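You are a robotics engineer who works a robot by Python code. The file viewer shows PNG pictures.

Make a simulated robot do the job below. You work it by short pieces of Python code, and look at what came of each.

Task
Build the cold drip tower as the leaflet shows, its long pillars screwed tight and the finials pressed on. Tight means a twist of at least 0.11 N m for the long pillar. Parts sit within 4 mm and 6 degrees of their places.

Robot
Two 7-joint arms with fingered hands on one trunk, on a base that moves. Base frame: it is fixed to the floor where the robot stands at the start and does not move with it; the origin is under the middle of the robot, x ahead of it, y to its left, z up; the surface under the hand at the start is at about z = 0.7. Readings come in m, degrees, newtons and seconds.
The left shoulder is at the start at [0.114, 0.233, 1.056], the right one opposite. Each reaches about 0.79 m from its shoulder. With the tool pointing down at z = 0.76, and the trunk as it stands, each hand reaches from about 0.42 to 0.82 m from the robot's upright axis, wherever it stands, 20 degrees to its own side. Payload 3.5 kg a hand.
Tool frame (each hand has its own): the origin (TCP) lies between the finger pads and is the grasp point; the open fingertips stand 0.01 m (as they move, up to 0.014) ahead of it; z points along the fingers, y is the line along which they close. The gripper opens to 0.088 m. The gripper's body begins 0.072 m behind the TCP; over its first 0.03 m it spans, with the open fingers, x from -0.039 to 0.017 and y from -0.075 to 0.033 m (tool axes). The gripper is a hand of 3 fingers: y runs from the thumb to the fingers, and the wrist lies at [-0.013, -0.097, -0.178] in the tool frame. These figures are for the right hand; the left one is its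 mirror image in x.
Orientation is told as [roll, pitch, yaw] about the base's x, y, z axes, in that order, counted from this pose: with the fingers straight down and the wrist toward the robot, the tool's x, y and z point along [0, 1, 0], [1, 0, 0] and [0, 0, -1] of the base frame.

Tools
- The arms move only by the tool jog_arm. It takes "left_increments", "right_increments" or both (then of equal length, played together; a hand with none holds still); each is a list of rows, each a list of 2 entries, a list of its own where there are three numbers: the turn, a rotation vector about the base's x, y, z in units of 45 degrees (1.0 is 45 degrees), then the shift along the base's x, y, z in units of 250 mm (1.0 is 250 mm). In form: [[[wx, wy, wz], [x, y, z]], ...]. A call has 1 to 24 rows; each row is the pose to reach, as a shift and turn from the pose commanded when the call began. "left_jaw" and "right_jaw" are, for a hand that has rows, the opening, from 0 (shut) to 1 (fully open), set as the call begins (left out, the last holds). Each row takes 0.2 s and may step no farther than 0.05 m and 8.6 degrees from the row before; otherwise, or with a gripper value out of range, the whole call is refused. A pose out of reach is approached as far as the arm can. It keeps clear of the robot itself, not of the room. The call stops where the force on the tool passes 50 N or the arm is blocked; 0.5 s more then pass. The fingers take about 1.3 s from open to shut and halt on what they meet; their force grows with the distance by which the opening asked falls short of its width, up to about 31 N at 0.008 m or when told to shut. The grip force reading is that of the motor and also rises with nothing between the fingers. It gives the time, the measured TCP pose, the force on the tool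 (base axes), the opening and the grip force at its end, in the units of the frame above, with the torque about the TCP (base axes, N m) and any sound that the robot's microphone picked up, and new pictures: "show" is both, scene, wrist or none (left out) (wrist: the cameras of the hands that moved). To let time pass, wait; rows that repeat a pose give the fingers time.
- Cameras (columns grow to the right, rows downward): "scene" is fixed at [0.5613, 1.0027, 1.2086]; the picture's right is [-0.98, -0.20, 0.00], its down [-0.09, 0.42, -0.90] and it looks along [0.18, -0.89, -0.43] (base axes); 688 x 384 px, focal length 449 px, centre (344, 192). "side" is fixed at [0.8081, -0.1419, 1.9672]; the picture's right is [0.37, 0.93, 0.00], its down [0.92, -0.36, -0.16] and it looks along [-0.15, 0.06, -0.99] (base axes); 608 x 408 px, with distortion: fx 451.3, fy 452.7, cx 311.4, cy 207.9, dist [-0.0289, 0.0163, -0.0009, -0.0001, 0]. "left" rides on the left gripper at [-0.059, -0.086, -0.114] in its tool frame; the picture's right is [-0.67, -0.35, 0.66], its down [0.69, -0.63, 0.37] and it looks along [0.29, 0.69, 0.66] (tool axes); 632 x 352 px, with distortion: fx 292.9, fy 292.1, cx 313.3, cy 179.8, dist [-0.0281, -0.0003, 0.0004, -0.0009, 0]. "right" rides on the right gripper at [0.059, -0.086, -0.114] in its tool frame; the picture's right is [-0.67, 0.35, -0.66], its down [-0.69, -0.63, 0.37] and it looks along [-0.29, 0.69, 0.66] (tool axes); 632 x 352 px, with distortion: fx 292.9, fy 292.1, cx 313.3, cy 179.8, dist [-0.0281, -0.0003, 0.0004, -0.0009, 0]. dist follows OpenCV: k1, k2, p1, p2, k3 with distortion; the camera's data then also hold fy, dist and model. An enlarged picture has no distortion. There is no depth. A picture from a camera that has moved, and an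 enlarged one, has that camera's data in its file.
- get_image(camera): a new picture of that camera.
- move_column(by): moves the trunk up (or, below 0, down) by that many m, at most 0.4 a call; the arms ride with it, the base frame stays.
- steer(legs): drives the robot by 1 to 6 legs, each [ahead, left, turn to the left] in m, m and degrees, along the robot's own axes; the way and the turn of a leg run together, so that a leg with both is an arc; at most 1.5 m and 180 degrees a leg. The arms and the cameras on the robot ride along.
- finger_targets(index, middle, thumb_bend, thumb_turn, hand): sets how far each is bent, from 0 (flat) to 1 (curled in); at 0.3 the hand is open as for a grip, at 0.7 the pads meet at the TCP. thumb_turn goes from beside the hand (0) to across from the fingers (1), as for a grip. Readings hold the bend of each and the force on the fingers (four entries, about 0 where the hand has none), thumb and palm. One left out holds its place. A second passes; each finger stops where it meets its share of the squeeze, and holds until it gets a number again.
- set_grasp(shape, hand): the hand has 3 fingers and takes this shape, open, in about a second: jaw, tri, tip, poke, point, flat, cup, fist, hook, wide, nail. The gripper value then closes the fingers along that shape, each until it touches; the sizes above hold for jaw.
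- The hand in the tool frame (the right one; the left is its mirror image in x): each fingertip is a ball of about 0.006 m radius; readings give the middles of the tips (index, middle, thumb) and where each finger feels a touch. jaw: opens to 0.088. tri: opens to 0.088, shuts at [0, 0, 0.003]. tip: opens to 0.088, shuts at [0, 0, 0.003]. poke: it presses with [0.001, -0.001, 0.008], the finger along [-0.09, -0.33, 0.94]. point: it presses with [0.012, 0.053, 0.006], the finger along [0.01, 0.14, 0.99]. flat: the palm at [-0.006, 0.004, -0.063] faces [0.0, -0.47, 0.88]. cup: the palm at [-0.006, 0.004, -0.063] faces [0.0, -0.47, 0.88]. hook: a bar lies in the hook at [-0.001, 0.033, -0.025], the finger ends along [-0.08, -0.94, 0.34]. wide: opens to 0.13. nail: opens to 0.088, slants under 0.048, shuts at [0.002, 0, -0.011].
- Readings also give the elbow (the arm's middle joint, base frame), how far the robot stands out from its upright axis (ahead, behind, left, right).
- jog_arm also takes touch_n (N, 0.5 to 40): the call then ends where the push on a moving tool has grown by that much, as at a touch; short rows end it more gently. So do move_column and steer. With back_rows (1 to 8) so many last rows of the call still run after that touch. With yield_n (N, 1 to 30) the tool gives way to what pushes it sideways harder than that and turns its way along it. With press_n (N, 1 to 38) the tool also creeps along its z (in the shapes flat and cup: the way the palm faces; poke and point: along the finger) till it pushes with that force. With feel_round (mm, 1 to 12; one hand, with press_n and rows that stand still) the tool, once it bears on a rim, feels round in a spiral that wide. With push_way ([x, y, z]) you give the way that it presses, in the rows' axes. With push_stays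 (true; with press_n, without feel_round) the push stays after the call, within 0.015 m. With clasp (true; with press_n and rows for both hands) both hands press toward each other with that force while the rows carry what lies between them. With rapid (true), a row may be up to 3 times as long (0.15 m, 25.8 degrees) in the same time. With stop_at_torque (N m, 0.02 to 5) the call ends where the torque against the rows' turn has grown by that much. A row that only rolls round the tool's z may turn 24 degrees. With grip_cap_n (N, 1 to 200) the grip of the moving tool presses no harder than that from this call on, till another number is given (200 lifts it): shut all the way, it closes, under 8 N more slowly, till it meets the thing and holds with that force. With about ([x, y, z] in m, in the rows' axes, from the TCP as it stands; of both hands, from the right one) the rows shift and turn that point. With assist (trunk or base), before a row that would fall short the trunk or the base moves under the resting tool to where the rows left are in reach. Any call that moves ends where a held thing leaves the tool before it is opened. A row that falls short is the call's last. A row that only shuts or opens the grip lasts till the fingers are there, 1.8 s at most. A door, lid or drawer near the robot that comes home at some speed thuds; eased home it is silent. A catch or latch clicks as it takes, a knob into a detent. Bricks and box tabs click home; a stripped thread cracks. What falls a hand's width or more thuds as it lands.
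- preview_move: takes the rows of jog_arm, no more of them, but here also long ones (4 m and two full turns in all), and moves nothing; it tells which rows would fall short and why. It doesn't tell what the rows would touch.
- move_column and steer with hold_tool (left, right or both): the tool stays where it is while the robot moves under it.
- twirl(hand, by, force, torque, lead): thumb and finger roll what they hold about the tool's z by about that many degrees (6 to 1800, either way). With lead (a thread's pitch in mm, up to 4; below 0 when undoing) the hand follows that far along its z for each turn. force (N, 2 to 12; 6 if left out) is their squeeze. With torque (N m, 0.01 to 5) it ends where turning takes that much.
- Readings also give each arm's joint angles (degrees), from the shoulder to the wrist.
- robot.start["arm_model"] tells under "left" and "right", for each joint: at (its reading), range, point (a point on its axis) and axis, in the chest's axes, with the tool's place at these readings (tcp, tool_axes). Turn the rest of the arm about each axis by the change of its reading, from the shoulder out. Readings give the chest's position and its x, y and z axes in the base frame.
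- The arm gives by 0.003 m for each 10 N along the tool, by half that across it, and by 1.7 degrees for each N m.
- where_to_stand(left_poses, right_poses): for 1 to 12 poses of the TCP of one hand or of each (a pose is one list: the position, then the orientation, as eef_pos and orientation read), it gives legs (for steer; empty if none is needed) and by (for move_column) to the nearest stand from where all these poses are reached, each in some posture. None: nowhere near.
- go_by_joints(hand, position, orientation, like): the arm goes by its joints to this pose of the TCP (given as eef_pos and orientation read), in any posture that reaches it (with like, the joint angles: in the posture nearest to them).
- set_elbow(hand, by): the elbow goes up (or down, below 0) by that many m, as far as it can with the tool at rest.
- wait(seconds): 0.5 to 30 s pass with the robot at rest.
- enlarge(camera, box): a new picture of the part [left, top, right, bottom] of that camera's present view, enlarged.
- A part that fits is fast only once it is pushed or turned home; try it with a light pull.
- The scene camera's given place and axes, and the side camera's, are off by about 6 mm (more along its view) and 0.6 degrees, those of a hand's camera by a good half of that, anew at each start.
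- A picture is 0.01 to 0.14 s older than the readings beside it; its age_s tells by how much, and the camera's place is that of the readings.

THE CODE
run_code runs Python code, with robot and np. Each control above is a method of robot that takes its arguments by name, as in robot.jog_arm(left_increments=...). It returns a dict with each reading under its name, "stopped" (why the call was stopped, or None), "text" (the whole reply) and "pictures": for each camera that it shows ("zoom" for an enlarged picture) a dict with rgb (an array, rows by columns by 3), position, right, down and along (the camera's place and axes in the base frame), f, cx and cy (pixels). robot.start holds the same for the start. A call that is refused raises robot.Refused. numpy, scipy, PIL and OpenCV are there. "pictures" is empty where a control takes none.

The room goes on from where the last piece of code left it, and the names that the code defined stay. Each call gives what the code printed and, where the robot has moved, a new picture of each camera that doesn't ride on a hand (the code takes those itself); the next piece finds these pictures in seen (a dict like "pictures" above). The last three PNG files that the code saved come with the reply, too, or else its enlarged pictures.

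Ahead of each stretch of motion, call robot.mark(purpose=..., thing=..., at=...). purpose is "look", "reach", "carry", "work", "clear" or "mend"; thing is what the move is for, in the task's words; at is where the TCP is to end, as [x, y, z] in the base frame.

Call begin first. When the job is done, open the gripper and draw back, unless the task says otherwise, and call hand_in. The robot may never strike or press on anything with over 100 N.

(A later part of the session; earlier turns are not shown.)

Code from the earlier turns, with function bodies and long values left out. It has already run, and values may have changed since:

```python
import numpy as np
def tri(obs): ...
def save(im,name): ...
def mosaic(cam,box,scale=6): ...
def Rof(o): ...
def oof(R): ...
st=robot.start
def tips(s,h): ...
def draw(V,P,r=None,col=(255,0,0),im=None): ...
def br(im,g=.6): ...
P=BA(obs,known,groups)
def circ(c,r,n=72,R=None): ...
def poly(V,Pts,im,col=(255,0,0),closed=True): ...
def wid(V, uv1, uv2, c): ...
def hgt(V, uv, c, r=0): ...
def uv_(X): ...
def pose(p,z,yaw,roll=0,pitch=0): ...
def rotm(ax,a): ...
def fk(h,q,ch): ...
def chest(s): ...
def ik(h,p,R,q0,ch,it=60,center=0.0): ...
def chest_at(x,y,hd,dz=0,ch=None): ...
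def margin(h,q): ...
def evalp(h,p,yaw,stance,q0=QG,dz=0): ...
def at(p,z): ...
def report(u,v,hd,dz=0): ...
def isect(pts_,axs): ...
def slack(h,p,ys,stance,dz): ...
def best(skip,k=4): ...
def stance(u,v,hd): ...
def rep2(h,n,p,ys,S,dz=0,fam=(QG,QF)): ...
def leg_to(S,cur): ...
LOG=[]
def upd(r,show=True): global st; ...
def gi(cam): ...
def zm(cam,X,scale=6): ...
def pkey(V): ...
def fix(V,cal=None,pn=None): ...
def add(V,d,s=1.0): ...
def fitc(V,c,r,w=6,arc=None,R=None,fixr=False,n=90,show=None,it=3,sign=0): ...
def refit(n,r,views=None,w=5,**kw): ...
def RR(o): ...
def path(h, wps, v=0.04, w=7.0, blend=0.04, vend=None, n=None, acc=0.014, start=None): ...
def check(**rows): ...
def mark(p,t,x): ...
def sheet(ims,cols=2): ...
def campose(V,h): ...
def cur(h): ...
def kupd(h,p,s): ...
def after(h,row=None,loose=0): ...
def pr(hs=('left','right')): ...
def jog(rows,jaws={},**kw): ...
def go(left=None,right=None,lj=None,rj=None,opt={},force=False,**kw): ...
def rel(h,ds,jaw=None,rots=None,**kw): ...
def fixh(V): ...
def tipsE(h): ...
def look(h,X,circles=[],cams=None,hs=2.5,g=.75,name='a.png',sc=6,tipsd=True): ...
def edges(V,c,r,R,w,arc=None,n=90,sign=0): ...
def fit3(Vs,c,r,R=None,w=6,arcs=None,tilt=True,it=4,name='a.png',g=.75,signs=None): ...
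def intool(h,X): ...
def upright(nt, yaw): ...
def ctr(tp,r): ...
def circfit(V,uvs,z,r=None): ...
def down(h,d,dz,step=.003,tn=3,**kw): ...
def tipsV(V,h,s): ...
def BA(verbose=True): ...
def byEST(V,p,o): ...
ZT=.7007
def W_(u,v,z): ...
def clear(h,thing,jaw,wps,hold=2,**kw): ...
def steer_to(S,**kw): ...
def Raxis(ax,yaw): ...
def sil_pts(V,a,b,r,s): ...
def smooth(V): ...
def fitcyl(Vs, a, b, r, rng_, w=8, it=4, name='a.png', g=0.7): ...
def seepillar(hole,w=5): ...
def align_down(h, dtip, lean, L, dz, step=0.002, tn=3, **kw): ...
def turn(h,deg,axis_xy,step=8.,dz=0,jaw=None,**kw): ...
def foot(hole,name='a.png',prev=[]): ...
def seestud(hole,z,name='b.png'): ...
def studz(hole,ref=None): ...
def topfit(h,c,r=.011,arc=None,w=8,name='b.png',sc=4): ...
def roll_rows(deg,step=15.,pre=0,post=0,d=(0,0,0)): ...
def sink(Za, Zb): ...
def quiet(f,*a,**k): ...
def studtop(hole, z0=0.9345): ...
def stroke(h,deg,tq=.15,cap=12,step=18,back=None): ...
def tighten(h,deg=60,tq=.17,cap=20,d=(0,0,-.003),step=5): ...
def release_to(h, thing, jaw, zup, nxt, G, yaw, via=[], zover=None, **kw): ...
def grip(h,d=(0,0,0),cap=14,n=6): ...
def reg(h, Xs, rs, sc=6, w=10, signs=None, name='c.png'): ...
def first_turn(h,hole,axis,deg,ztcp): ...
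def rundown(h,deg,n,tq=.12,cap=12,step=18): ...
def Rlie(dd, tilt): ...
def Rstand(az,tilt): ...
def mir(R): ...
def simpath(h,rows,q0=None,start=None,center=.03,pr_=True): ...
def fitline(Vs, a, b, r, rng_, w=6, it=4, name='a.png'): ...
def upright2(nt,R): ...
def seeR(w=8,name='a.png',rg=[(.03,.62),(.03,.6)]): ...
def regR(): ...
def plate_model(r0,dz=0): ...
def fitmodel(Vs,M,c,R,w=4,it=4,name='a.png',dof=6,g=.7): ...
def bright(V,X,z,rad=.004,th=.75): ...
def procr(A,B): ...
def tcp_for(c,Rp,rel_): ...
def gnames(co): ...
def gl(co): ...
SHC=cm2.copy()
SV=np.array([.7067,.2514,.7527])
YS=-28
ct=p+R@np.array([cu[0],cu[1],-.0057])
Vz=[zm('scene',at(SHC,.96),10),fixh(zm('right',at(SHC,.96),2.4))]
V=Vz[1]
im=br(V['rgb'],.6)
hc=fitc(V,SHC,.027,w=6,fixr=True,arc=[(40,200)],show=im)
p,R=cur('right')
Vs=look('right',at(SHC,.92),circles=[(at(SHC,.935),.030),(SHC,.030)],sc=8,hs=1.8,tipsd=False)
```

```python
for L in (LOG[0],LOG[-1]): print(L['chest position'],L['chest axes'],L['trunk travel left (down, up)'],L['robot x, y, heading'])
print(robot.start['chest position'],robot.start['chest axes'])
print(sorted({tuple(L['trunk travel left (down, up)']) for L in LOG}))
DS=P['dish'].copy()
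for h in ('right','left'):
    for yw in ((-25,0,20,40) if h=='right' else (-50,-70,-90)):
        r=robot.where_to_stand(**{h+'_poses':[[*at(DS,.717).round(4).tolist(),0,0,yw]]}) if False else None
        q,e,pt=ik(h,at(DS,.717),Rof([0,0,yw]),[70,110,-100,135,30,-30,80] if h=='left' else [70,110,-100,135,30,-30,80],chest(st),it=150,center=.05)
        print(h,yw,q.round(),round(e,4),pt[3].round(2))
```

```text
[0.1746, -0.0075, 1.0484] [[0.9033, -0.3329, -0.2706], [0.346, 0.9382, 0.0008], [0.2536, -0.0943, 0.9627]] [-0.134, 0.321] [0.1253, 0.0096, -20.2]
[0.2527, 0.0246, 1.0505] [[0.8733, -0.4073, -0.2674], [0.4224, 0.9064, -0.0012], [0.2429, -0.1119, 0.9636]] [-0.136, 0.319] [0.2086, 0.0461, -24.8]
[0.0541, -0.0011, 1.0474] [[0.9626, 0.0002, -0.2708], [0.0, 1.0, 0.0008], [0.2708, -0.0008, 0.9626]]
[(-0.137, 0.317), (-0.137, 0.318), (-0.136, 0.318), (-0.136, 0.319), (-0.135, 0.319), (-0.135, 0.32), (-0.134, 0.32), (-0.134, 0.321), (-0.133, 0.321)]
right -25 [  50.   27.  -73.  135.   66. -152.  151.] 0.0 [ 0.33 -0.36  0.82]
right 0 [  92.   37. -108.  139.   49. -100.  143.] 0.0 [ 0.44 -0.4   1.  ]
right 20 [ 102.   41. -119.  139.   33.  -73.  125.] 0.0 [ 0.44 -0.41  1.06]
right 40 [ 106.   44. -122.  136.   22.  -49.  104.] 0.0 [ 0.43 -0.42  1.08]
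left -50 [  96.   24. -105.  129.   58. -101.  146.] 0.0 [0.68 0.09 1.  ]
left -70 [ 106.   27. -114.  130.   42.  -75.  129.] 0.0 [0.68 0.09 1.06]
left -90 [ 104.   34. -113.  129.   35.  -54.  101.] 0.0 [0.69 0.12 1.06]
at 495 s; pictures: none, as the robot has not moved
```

```python
Vs=[fix(zm('side',DS,14)),fix(zm('scene',DS,14))]; DS,_=fit3(Vs,DS,.029,tilt=False,w=6,name='b.png')
V=Vs[1]; im=br(V['rgb'],.6)
for z,r in ((DS[2],.029),(DS[2]-.012,.029),(ZT,.0215)): poly(V,circ(at(DS,z),r),im,(0,255,0))
save(im,'a.png')
p,R=cur('right'); up=at(p,.965)
for yw in (20,35,50):
    wr=[(np.array([.62,-.18,.955]),None,.08),(at(DS,.80),yw,.05),(at(DS,.717),yw)]
    rows=path('right',[(up,None)]+wr,n=24); print(yw,robot.preview_move(right_increments=rows)['text'][:400]); o=simpath('right',rows)
```

```text
circle [ 0.4953 -0.1243  0.7192] normal [0. 0. 1.] res 0.49
20 right hand would fall short: row 17 (row 17: the arm would meet the robot's body; short by 0.005 m and 0.0 degrees; another posture of the arm reaches the last pose; with assist the robot looks for a place from which the rows are in reach)
right fingertips at the last pose, as now bent (base frame): [[0.531, -0.107, 0.713], [0.533, -0.122, 0.714], [0.467, -0.135, 0.715]]
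    [108.  43. -77.  87.  90. -82.  87.] 0.0 elb [ 0.44 -0.4   1.11] wr [ 0.67 -0.23  1.11] tcp [ 0.77 -0.24  0.93]
    [110.  47. -75.  94.  94. -84.  85.] 0.0 elb [ 0.43 -0.41  1.12] wr [ 0.65 -0.23  1.14] tcp [ 0.75 -0.23  0.96]
    [110.  54. -74. 112.  94. -85.  91.] 0.0 elb [ 0.4  -0.44  1.13] wr [ 0.58 -0.21  1.13] tcp [ 0.68 -0.2   0.96]
    [108.  58. -75. 128.  91. -84.  96.] 0.0 elb [ 0.38 -0.45  1.13] wr [ 0.51 -0.2   1.11] tcp [ 0.61 -0.18  0.93]
    [101.  57. -77. 139.  80. -84. 101.] 0.0 elb [ 0.38 -0.46  1.09] wr [ 0.47 -0.18  1.06] tcp [ 0.56 -0.15  0.88]
    [  42.   21.  -36.  144.   82. -142.   84.] 0.0 elb [ 0.31 -0.34  0.79] wr [ 0.43 -0.17  1.  ] tcp [ 0.52 -0.13  0.82]
    [  21.   12.  -35.  142.   57. -127.   52.] 0.0 elb [ 0.22 -0.27  0.75] wr [ 0.41 -0.17  0.94] tcp [ 0.5  -0.12  0.76]
    [  18.   17.  -38.  138.   48. -112.   45.] 0.0 elb [ 0.2  -0.28  0.75] wr [ 0.41 -0.17  0.9 ] tcp [ 0.5  -0.12  0.73]
    [  17.   18.  -39.  137.   46. -109.   43.] 0.0 elb [ 0.19 -0.29  0.75] wr [ 0.41 -0.17  0.89] tcp [ 0.5  -0.12  0.72]
35 every row is in reach
right fingertips at the last pose, as now bent (base frame): [[0.525, -0.099, 0.713], [0.531, -0.112, 0.714], [0.471, -0.142, 0.715]]
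    [108.  43. -77.  87.  90. -82.  87.] 0.0 elb [ 0.44 -0.4   1.11] wr [ 0.67 -0.23  1.11] tcp [ 0.77 -0.24  0.93]
    [110.  47. -74.  94.  94. -83.  82.] 0.0 elb [ 0.43 -0.41  1.12] wr [ 0.65 -0.23  1.14] tcp [ 0.75 -0.23  0.96]
    [108.  55. -73. 112.  95. -82.  83.] 0.0 elb [ 0.4  -0.44  1.13] wr [ 0.58 -0.22  1.13] tcp [ 0.68 -0.2   0.96]
    [105.  59. -72. 127.  91. -79.  84.] 0.0 elb [ 0.38 -0.46  1.12] wr [ 0.52 -0.21  1.11] tcp [ 0.61 -0.18  0.93]
    [ 97.  60. -73. 138.  81. -76.  82.] 0.0 elb [ 0.37 -0.47  1.08] wr [ 0.47 -0.2   1.06] tcp [ 0.56 -0.15  0.88]
    [ 87.  57. -77. 144.  68. -74.  79.] 0.0 elb [ 0.36 -0.47  1.03] wr [ 0.44 -0.19  1.  ] tcp [ 0.52 -0.13  0.82]
    [ 68.  53. -74. 142.  57. -77.  70.] 0.0 elb [ 0.34 -0.46  0.94] wr [ 0.42 -0.19  0.94] tcp [ 0.5  -0.12  0.76]
    [ 63.  51. -77. 138.  50. -73.  66.] 0.0 elb [ 0.32 -0.46  0.92] wr [ 0.42 -0.19  0.9 ] tcp [ 0.5  -0.12  0.73]
    [ 62.  51. -77. 137.  48. -72.  65.] 0.0 elb [ 0.32 -0.46  0.91] wr [ 0.42 -0.19  0.89] tcp [ 0.5  -0.12  0.72]
50 every row is in reach
right fingertips at the last pose, as now bent (base frame): [[0.518, -0.092, 0.713], [0.527, -0.104, 0.714], [0.476, -0.148, 0.715]]
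    [108.  43. -77.  87.  90. -82.  87.] 0.0 elb [ 0.44 -0.4   1.11] wr [ 0.67 -0.23  1.11] tcp [ 0.77 -0.24  0.93]
    [109.  47. -74.  92.  94. -82.  79.] 0.0 elb [ 0.43 -0.41  1.12] wr [ 0.65 -0.23  1.14] tcp [ 0.75 -0.23  0.96]
    [107.  55. -71. 110.  96. -79.  76.] 0.0 elb [ 0.39 -0.44  1.12] wr [ 0.59 -0.23  1.14] tcp [ 0.68 -0.2   0.96]
    [102.  60. -69. 125.  94. -75.  71.] 0.0 elb [ 0.37 -0.46  1.11] wr [ 0.53 -0.22  1.11] tcp [ 0.62 -0.18  0.93]
    [ 94.  61. -70. 135.  86. -70.  64.] 0.0 elb [ 0.36 -0.47  1.07] wr [ 0.49 -0.22  1.06] tcp [ 0.56 -0.15  0.88]
    [ 84.  59. -73. 140.  76. -65.  55.] 0.0 elb [ 0.35 -0.48  1.03] wr [ 0.46 -0.21  1.  ] tcp [ 0.52 -0.13  0.83]
    [ 74.  56. -78. 139.  64. -62.  48.] 0.0 elb [ 0.34 -0.47  0.97] wr [ 0.44 -0.21  0.94] tcp [ 0.5  -0.12  0.76]
    [ 68.  54. -80. 135.  58. -59.  44.] 0.0 elb [ 0.33 -0.47  0.95] wr [ 0.44 -0.21  0.9 ] tcp [ 0.5  -0.12  0.73]
    [ 67.  53. -80. 134.  56. -58.  44.] 0.0 elb [ 0.33 -0.47  0.94] wr [ 0.44 -0.21  0.89] tcp [ 0.5  -0.12  0.72]
at 495 s; pictures: scene, side, b.png, a.png
```

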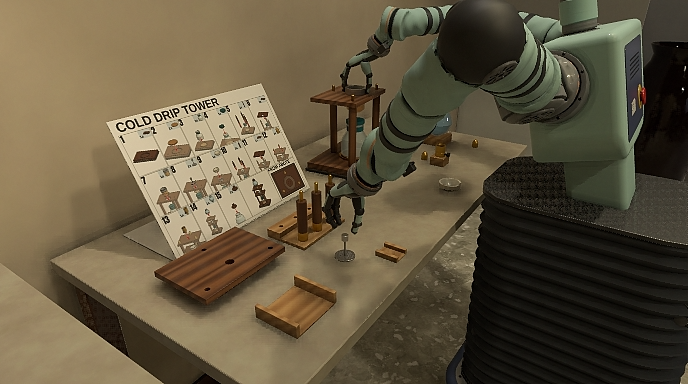

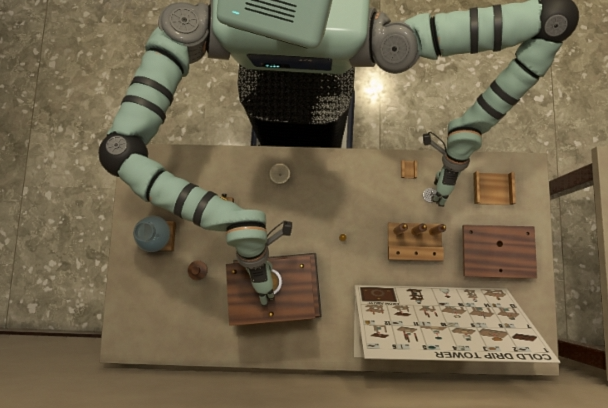

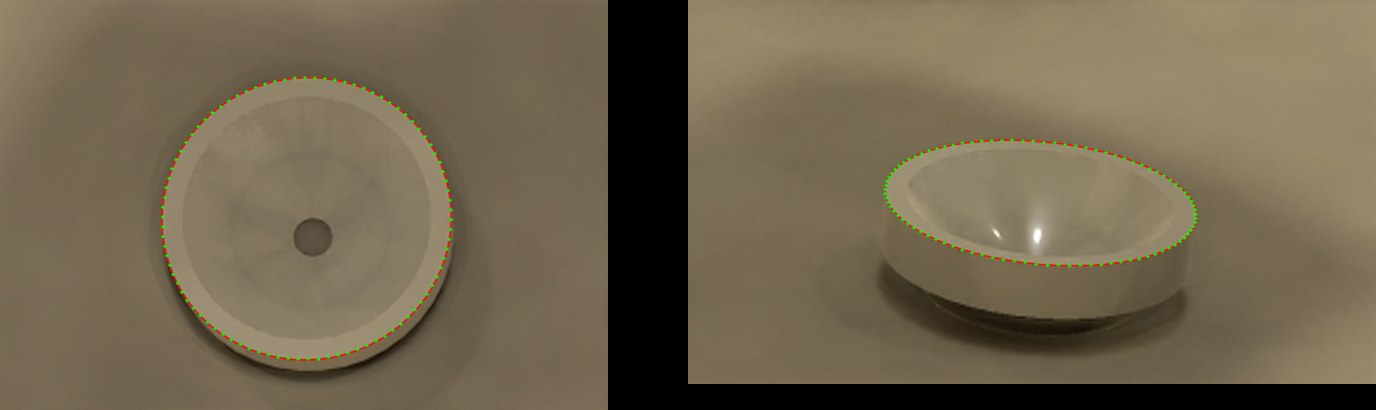

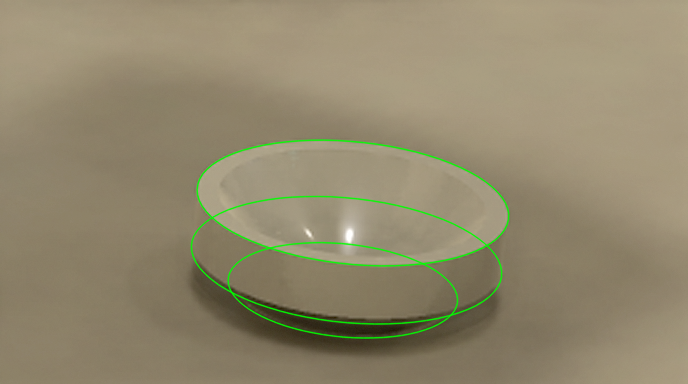

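```python
cs=topfit('left',SV,r=.007,w=10,sc=5)
Vs=look('left',at(SV,.76),circles=[(SV,.007)],sc=9,hs=2.5)
```

```text
seen-expected [1.1 0.2 0. ] in tool [ 2.1  0.2 19.2] res 0.48
at 495 s; pictures: b.png, a.png
```

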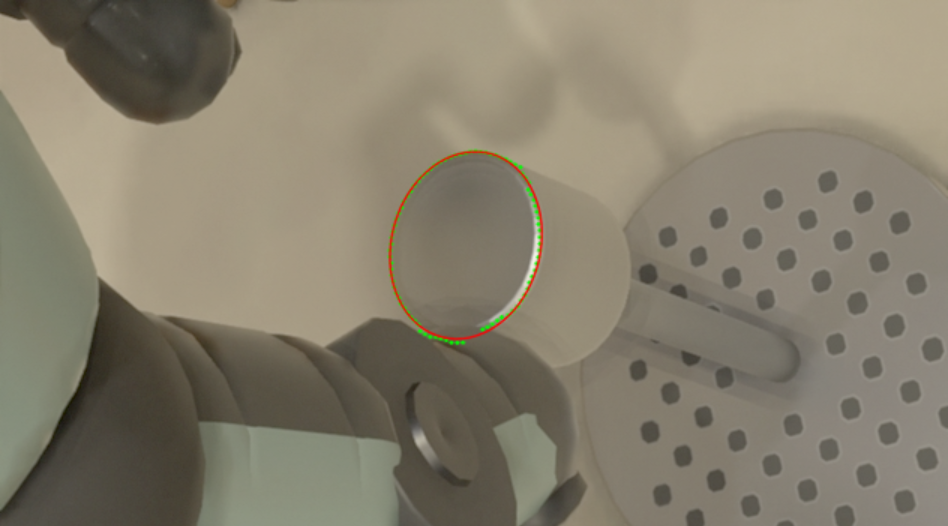

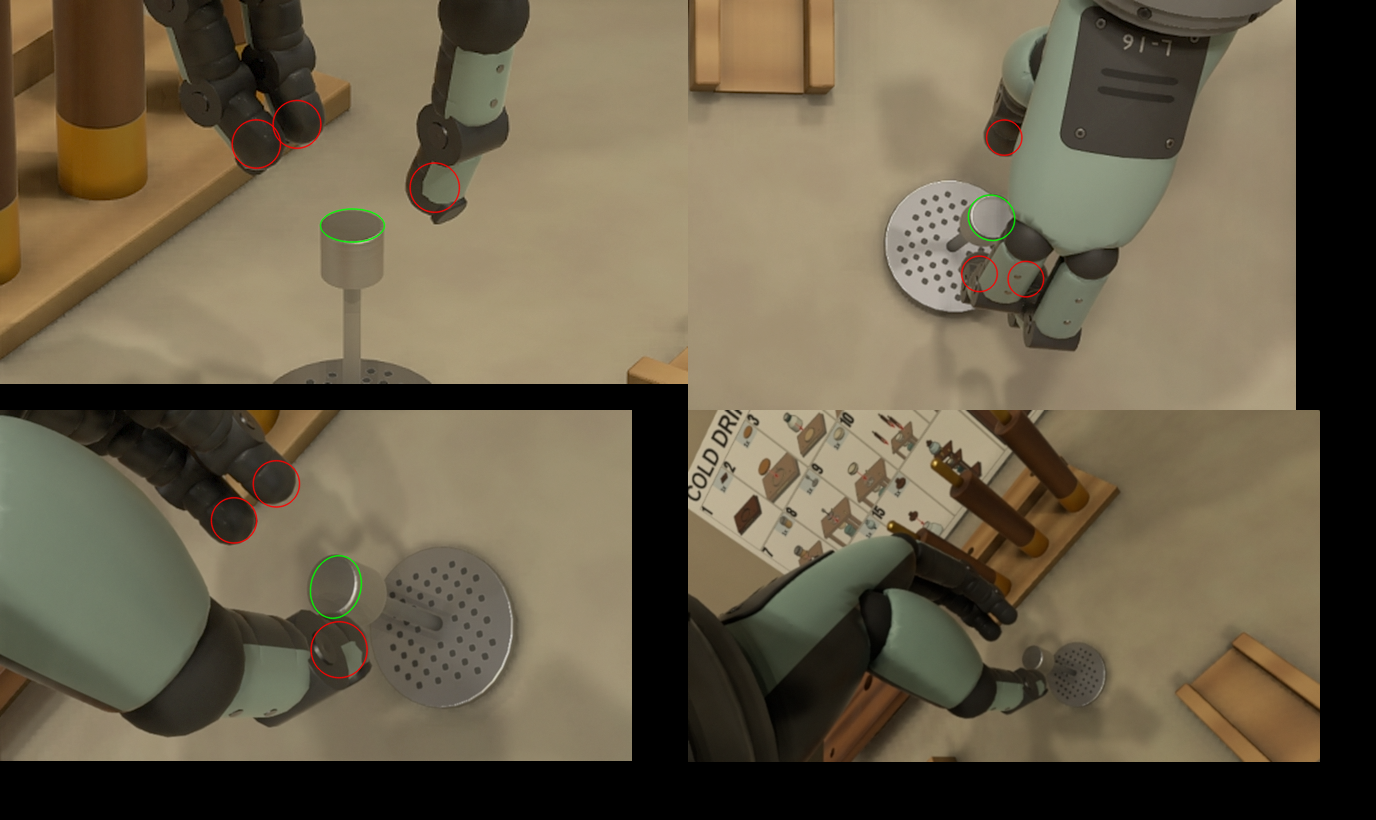

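```python
p,R=cur('right'); up=at(p,.962)
mark('clear','coffee cup',up)
rows=[[[0,0,0],[0,0,0]]]*3+path('right',[(up,None)],v=.03,acc=.02,vend=.03)
jog({'right':rows},{'right':.86})
YD=50; Gd=at(DS,.7175)+Rof([0,0,YD])@np.array([.0005,-.001,0])
wr=[(np.array([.63,-.185,.955]),None,.08),(at(Gd,.80),YD,.05),(at(Gd,.742),YD)]
p,R=cur('left'); Gs=at(p+R@np.array([.0006,-.0002,0]),.7512)
mark('reach','sieve',Gs)
go(left=[(Gs,YS)],right=wr,opt={'v':.04})
cs=topfit('left',SV,r=.007,w=10,sc=5)
Vs=look('right',at(DS,.725),circles=[(DS,.029)],sc=8,hs=1.8)
```

```text
t 497.8 stopped: None {}
  right [0.7719, -0.2386, 0.9632] [0.3, -1.3, -14.7] F [0.5, 0.3, -0.5] M [0.01, -0.01, -0.01] open 0.0762 grip 0.1 [0.1, 0.1, 0.0, 0.1, 0.1, 0.0] q [111, 44, -76, 88, 94, -86, 88]
  EST right [ 0.7707 -0.2392  0.9623] [  0.34  -1.2  -14.73] innov [-0.   0.5  0.5] sd [0.7 0.7 0.8]
rows 15 t 501.6 stopped: None {}
  left [0.7075, 0.2492, 0.7514] [0.0, -0.3, -27.9] F [0.3, -0.4, -0.1] M [0.05, 0.02, 0.01] open 0.028 grip 0.1 [0.0, 0.1, 0.0, 0.0, 0.0, 0.1] q [72, 117, -104, 138, 18, -30, 99]
  right [0.495, -0.1236, 0.7428] [0.3, 0.2, 49.9] F [0.8, -0.1, -0.4] M [-0.02, 0.0, 0.02] open 0.0762 grip 0.0 [0.0, 0.1, 0.0, 0.0, 0.1, 0.0] q [71, 55, -79, 137, 60, -61, 47]
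  EST left [0.7069 0.2498 0.7512] [ -0.17  -0.28 -27.98] innov [ 0.7 -1.9 -0. ] sd [0.7 0.7 0.7]
  EST right [ 0.4948 -0.1244  0.7421] [ 0.18  0.2  49.94] innov [1.  0.7 0.3] sd [0.8 0.8 0.8]
seen-expected [0.9 0.3 0. ] in tool [ 2.  -0.3 -1.5] res 0.46
at 502 s; pictures: scene, side, b.png, a.png
```

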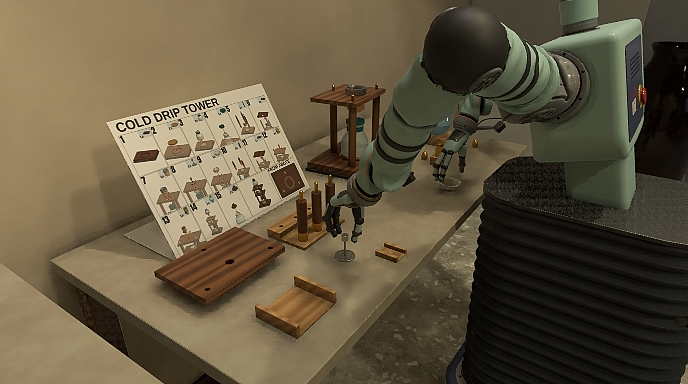

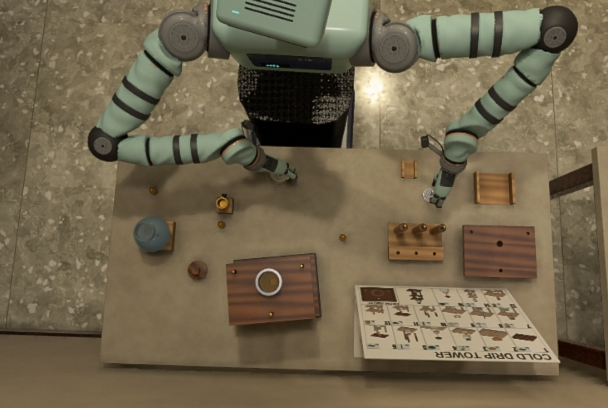

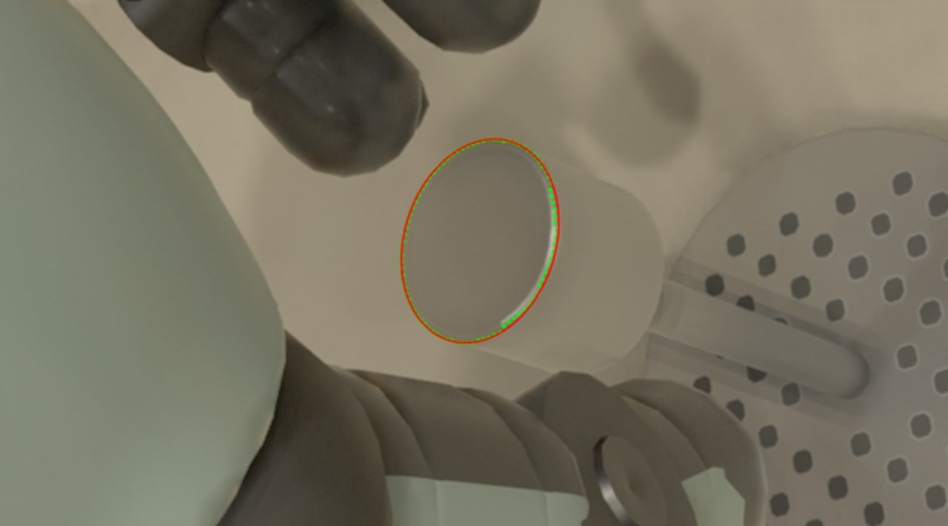

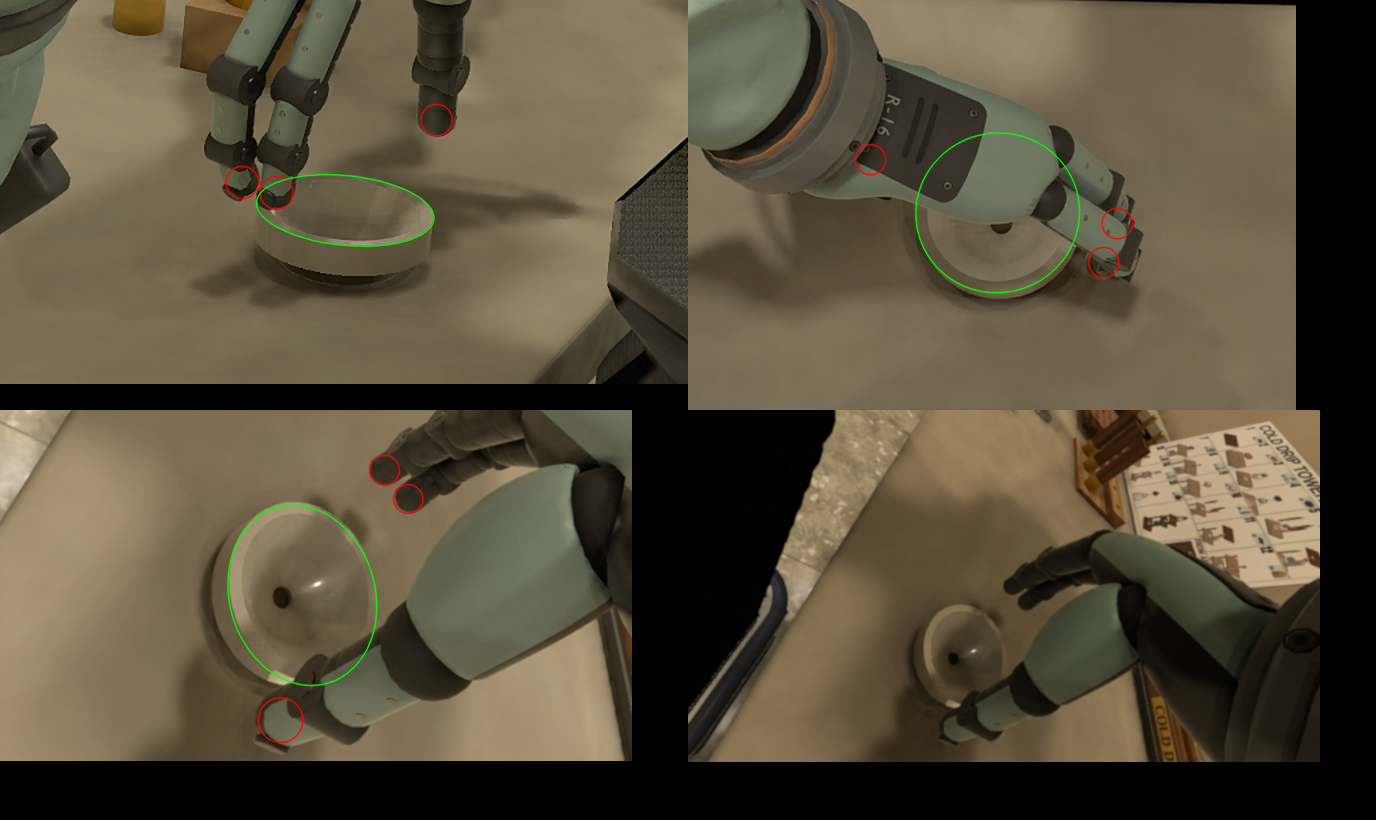

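```python
p,R=cur('left'); d=R@np.array([.0012,-.0008,0]); d[2]=0
grip('left',d,cap=6,n=8); print(ctr(st['left_fingertips'],.007),st.get('left_touch'))
Vs=look('left',at(SV,.745),circles=[(SV,.007)],sc=9,hs=2.5)
```

```text
t 503.3 stopped: None {'left_mean force': [-0.08, -0.07, 0.03], 'left_touch': [[-0.0032, 0.0055, 0.0046], [0.0059, 0.0058, 0.0031], [0.0015, -0.0071, 0.0029]], 'right_mean force': [0.01, 0.01, -0.09]}
  left [0.7063, 0.2519, 0.7507] [0.0, -0.3, -27.9] F [0.8, -0.1, -0.2] M [0.0, -0.01, 0.0] open 0.0047 grip 4.7 [3.9, 2.0, 0.0, 0.0, 5.0, 0.0] q [72, 118, -104, 138, 17, -30, 99]
  EST left [0.7067 0.2512 0.751 ] [ -0.17  -0.3  -27.94] innov [-0.3 -0.1 -0.5] sd [0.6 0.6 0.6]
  tips [[-0.0053, 0.0092, 0.0039], [0.0101, 0.0071, 0.0029], [0.0004, -0.0107, 0.0033]]
[0.00133417 0.00033391 0.01107338] [[-0.0032, 0.0055, 0.0046], [0.0059, 0.0058, 0.0031], [0.0015, -0.0071, 0.0029]]
at 503 s; pictures: scene, side, a.png
```

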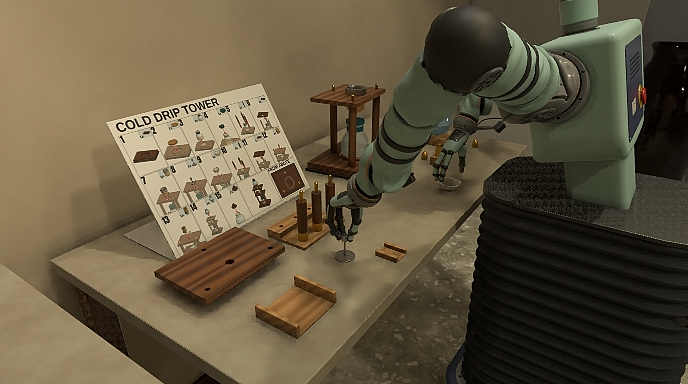

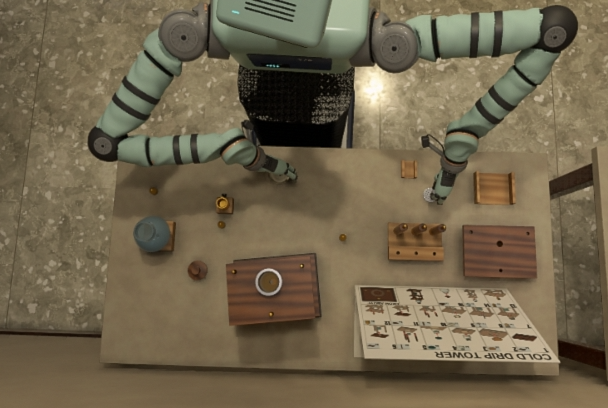

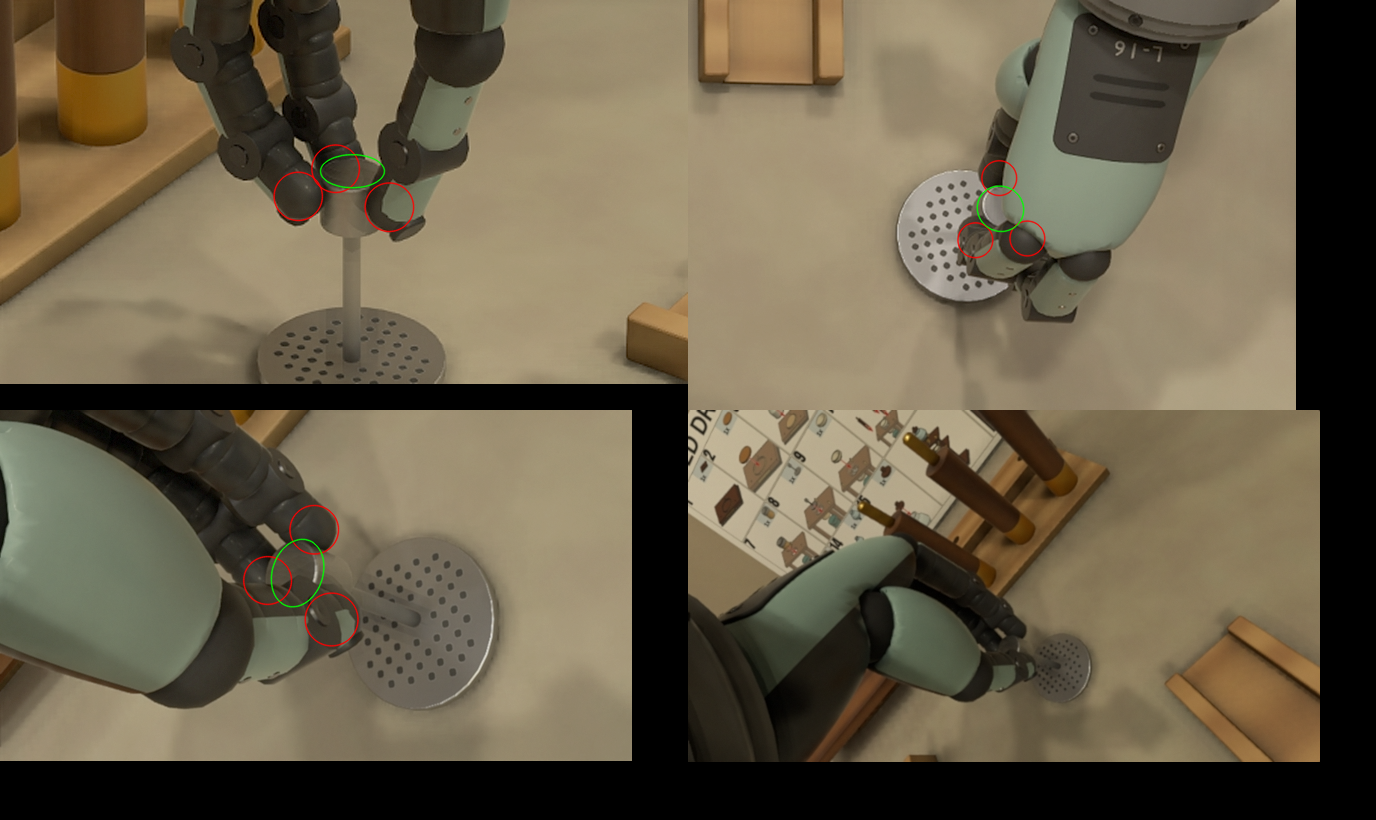

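```python
Vs=[fix(zm('side',at(SHC,.935),14)),fix(zm('scene',at(SHC,.935),14))]
CT_,RC_=fit3(Vs,at(SHC,.935),.0295,w=6,name='b.png',tilt=False)
print(fitc(Vs[0],CT_,.0245,w=10)[:2],fitc(Vs[0],CT_,.0295,w=5)[:2])
p,R=cur('left'); so=np.array([.0013,0,0]); pH=at(CT_,.993)-Rof([0,0,-25])@so
wl=[(np.array([.715,.235,.885]),None,.06),(np.array([.75,-.02,1.005]),None,.08),(at(pH,1.005),-25,.01),(pH,-25)]
mark('carry','sieve',at(pH,.933))
go(left=wl,opt={'v':.038,'acc':.01}); print(st['left_fingertips'])
p,R=cur('left'); db=p+R@np.array([.0013,0,.0478])
Vs=look('left',at(CT_,.955),circles=[(CT_,.0295),(CT_,.0245),(db,.021)],sc=9,hs=2.2,tipsd=False)
```

```text
circle [ 0.7737 -0.2388  0.9351] normal [0. 0. 1.] res 0.75
(array([ 0.77404787, -0.23909083,  0.93505791]), np.float64(0.02442290047671424)) (array([ 0.77405476, -0.23907679,  0.93505791]), np.float64(0.02995991994306071))
rows 22 t 508.7 stopped: None {'left_touch': [[-0.0031, 0.0057, 0.0038], [0.0068, 0.0054, 0.0035], [0.0008, -0.0071, 0.002]]}
  left [0.7719, -0.2389, 0.9951] [0.3, 0.5, -24.7] F [-1.0, -0.3, -0.5] M [-0.02, 0.04, 0.01] open 0.0064 grip 5.9 [4.5, 3.4, 0.1, 0.0, 5.7, 0.0] q [110, 31, -64, 76, 95, -107, 101]
  EST left [ 0.7729 -0.2397  0.994 ] [  0.22   0.47 -24.78] innov [-0.3  0.4  1.5] sd [0.9 0.9 0.9]
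[[-0.005, 0.0083, 0.0037], [0.0094, 0.0092, 0.0033], [-0.0008, -0.0111, 0.0022]]
at 509 s; pictures: scene, side, b.png, a.png
```

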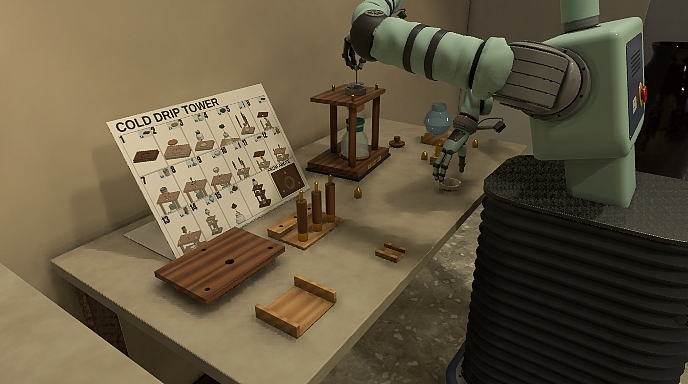

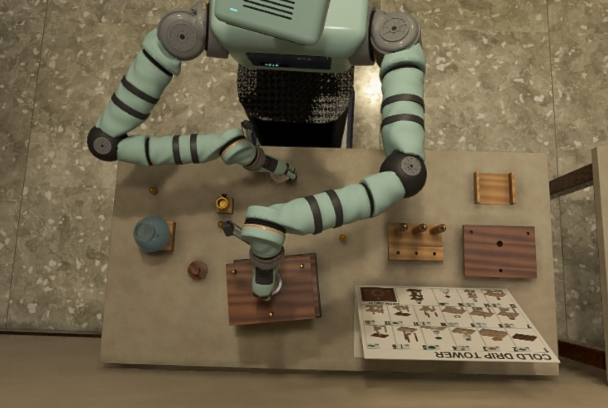

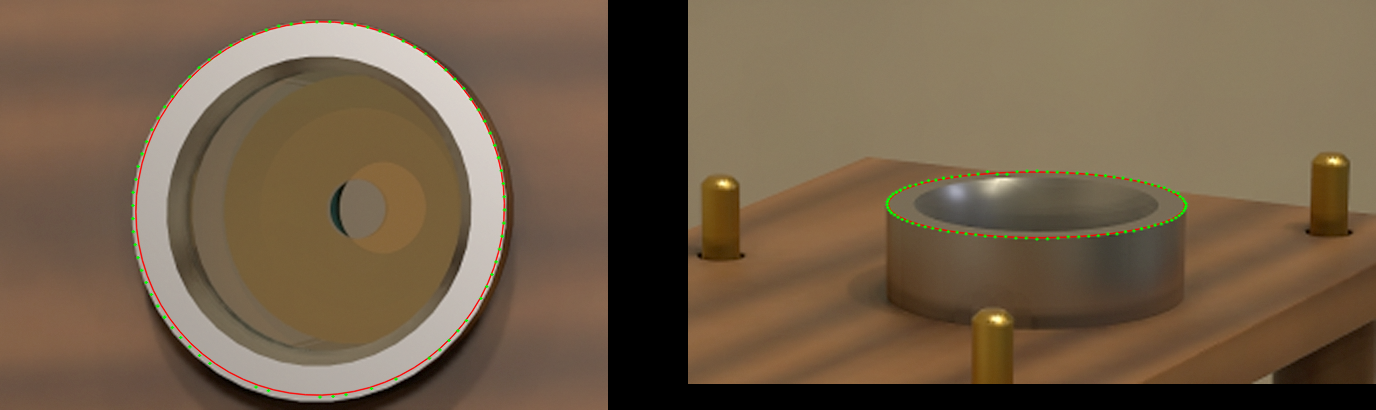

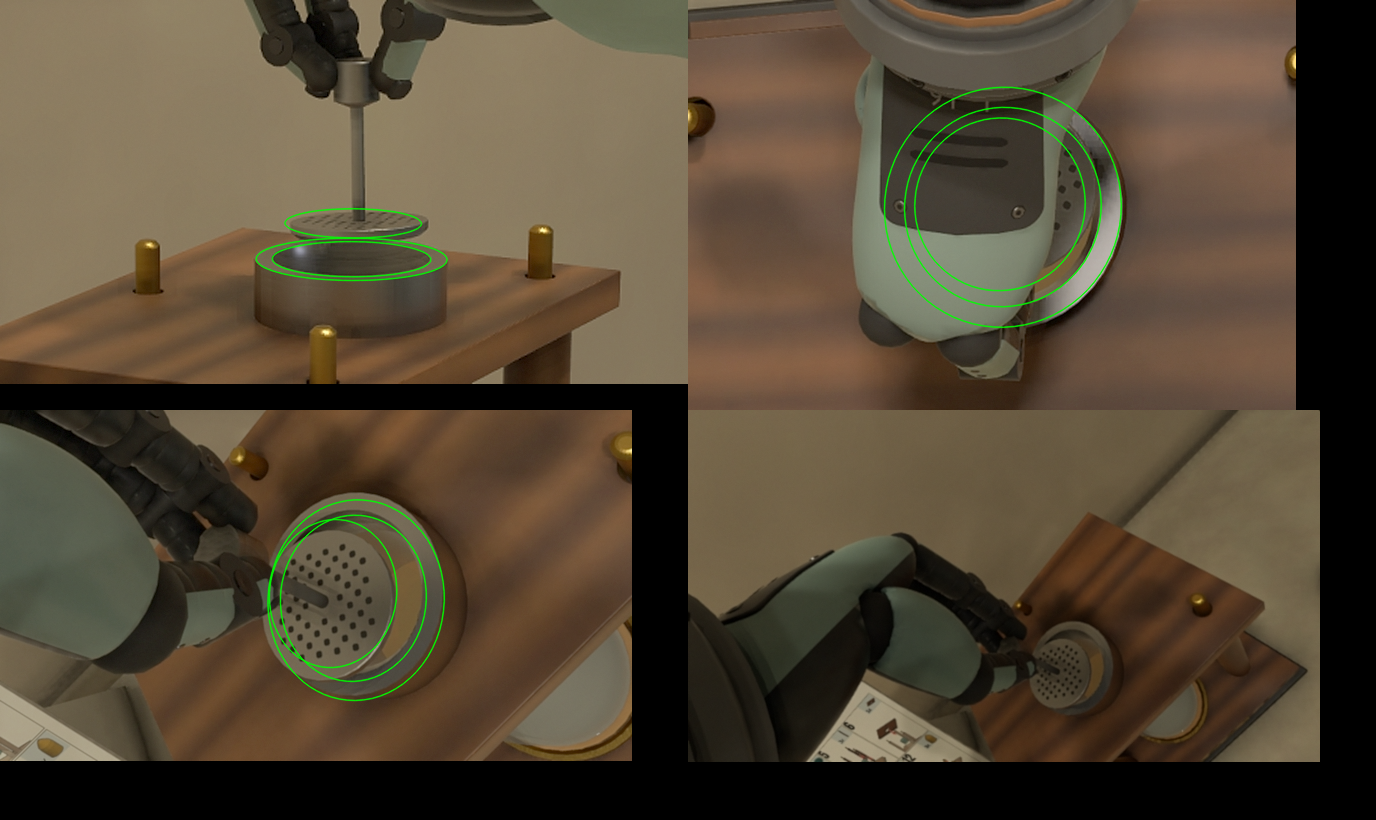

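```python
CT_=np.array([.7740,-.2391,.935])
Vh=fixh(zm('left',at(CT_,.942),3)); Vsn=fix(zm('scene',at(CT_,.955),12)); Vsd=fix(zm('side',at(CT_,.945),14))
im=br(Vh['rgb'],.6); cc_=fitc(Vh,CT_,.030,w=12,fixr=True,show=im,it=4)[0]; dd_=fitc(Vh,db+[-.003,.002,0],.021,w=10,fixr=True,show=im,it=4)[0]
poly(Vh,circ(cc_,.03),im); poly(Vh,circ(dd_,.021),im); print('hand: cup',cc_-CT_,'disc-cup',dd_-cc_)
d3,Rd=fit3([Vsn,Vsd],db+[-.003,.002,0],.021,w=8,name='b.png',tilt=False); print(d3-CT_)
save(im,'a.png'); print(p+R@so-CT_)
```

```text
hand: cup [ 0.00126638 -0.00088488  0.        ] disc-cup [-0.0026112   0.00521078  0.01118305]
circle [ 0.7711 -0.2348  0.9456] normal [0. 0. 1.] res 1.22
[-0.00294516  0.00425891  0.01064049]
[-0.00055252  0.00062562  0.05898108]
at 509 s; pictures: b.png, a.png
```

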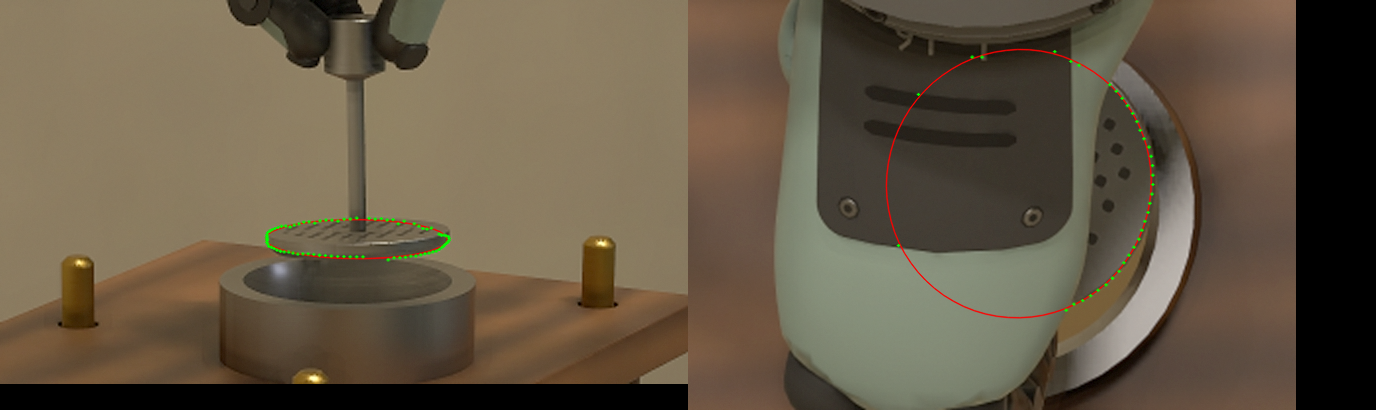

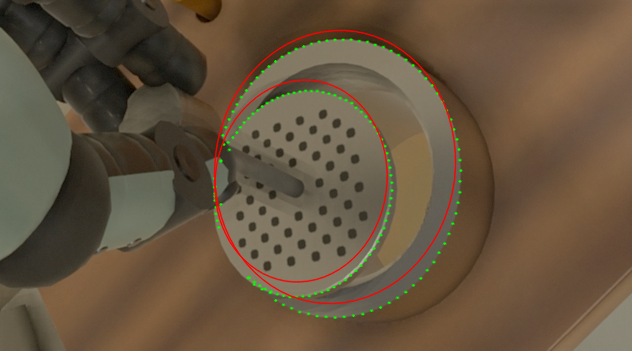

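```python
p,R=cur('left'); mark('carry','sieve',at(CT_,.937))
lean=np.array([.045,-.085,1]); lean/=np.linalg.norm(lean)
align_down('left',(.0028,-.0046),lean,.048,p[2]-.9372,step=.0048,tn=2.5)
Vs=look('left',at(CT_,.925),circles=[(CT_,.0245)],sc=9,hs=2.2,tipsd=False)
```

```text
t 511.7 stopped: None {'left_touch': [[-0.0027, 0.004, 0.0025], [0.0051, 0.0053, 0.0034], [0.0001, -0.0065, 0.0029]]}
  left [0.774, -0.2382, 0.9362] [-2.8, -4.0, -24.5] F [0.3, -0.6, -0.4] M [0.03, 0.01, -0.01] open 0.0052 grip 6.1 [4.6, 2.4, 0.0, 0.0, 5.8, 0.0] q [102, 33, -66, 85, 82, -99, 105]
  EST left [ 0.7739 -0.2397  0.9367] [ -2.91  -4.04 -24.65] innov [ 0.9  1.3 -1.2] sd [0.7 0.7 0.7]
at 512 s; pictures: scene, side, a.png
```

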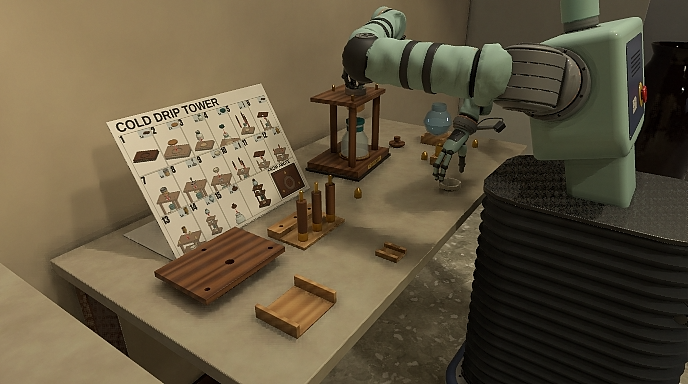

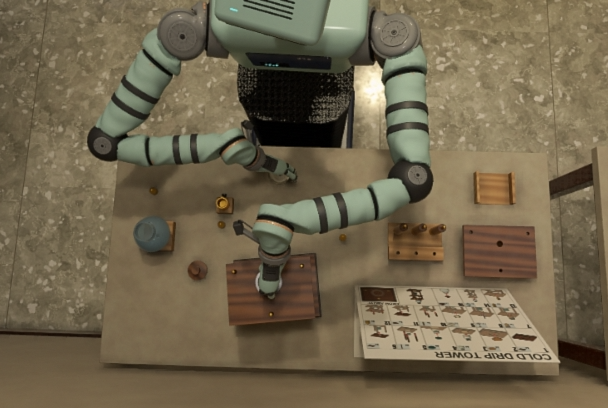

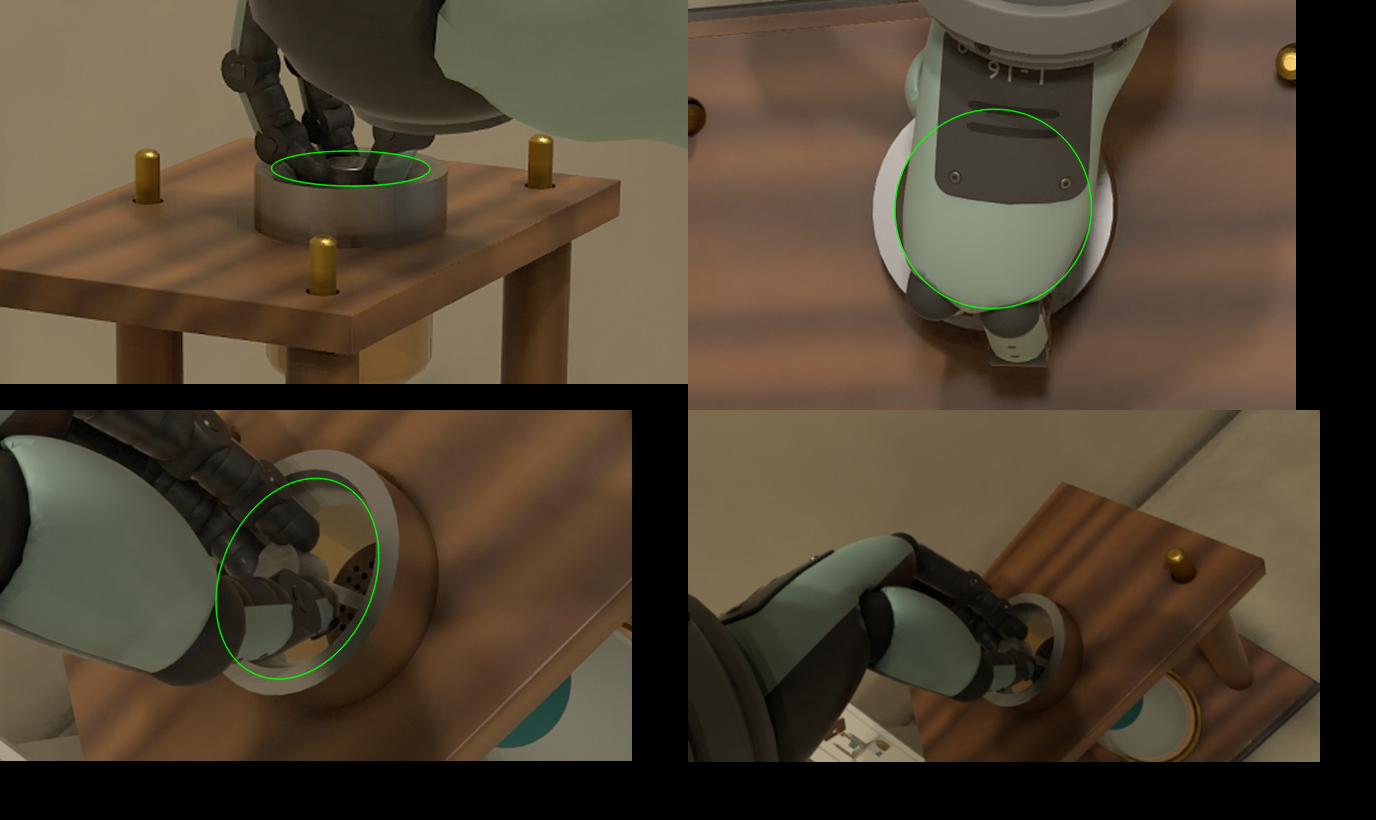

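```python
p,R=cur('left'); up=at(p,.965)
mark('clear','sieve',up)
rows=[[[0,0,0],[0,0,0]]]*4+path('left',[(up,None)],v=.02,acc=.012,vend=.03)
jog({'left':rows},{'left':.14})
Vs=look('left',at(CT_,.925),circles=[(CT_,.0245)],sc=9,hs=2.2,tipsd=False)
SS=[]
for k in ('S1s','S2s','S3s'):
    Vs=[fix(zm('side',P[k],16)),fix(zm('scene',P[k],14))]; c_,_=fit3(Vs,P[k],.011,tilt=False,w=5,name='b.png'); SS.append(c_); print(P[k])
```

```text
t 514.1 stopped: None {}
  left [0.7737, -0.2386, 0.9651] [-2.8, -4.1, -24.6] F [0.4, 0.4, -0.5] M [-0.01, 0.0, -0.02] open 0.0111 grip 0.1 [0.0, 0.0, 0.0, 0.0, 0.0, 0.0] q [105, 34, -65, 84, 86, -101, 104]
  EST left [ 0.7741 -0.2396  0.9647] [ -2.9   -4.14 -24.7 ] innov [ 0.5  0.3 -0.9] sd [0.6 0.6 0.6]
circle [0.7659 0.1237 0.8003] normal [0. 0. 1.] res 0.26
[0.76584127 0.12408853 0.80054138]
circle [0.7853 0.1698 0.8001] normal [0. 0. 1.] res 0.47
[0.78520513 0.16990849 0.80052223]
circle [0.8047 0.2159 0.8002] normal [0. 0. 1.] res 0.26
[0.80458792 0.21594176 0.80061367]
at 514 s; pictures: scene, side, a.png, b.png
```

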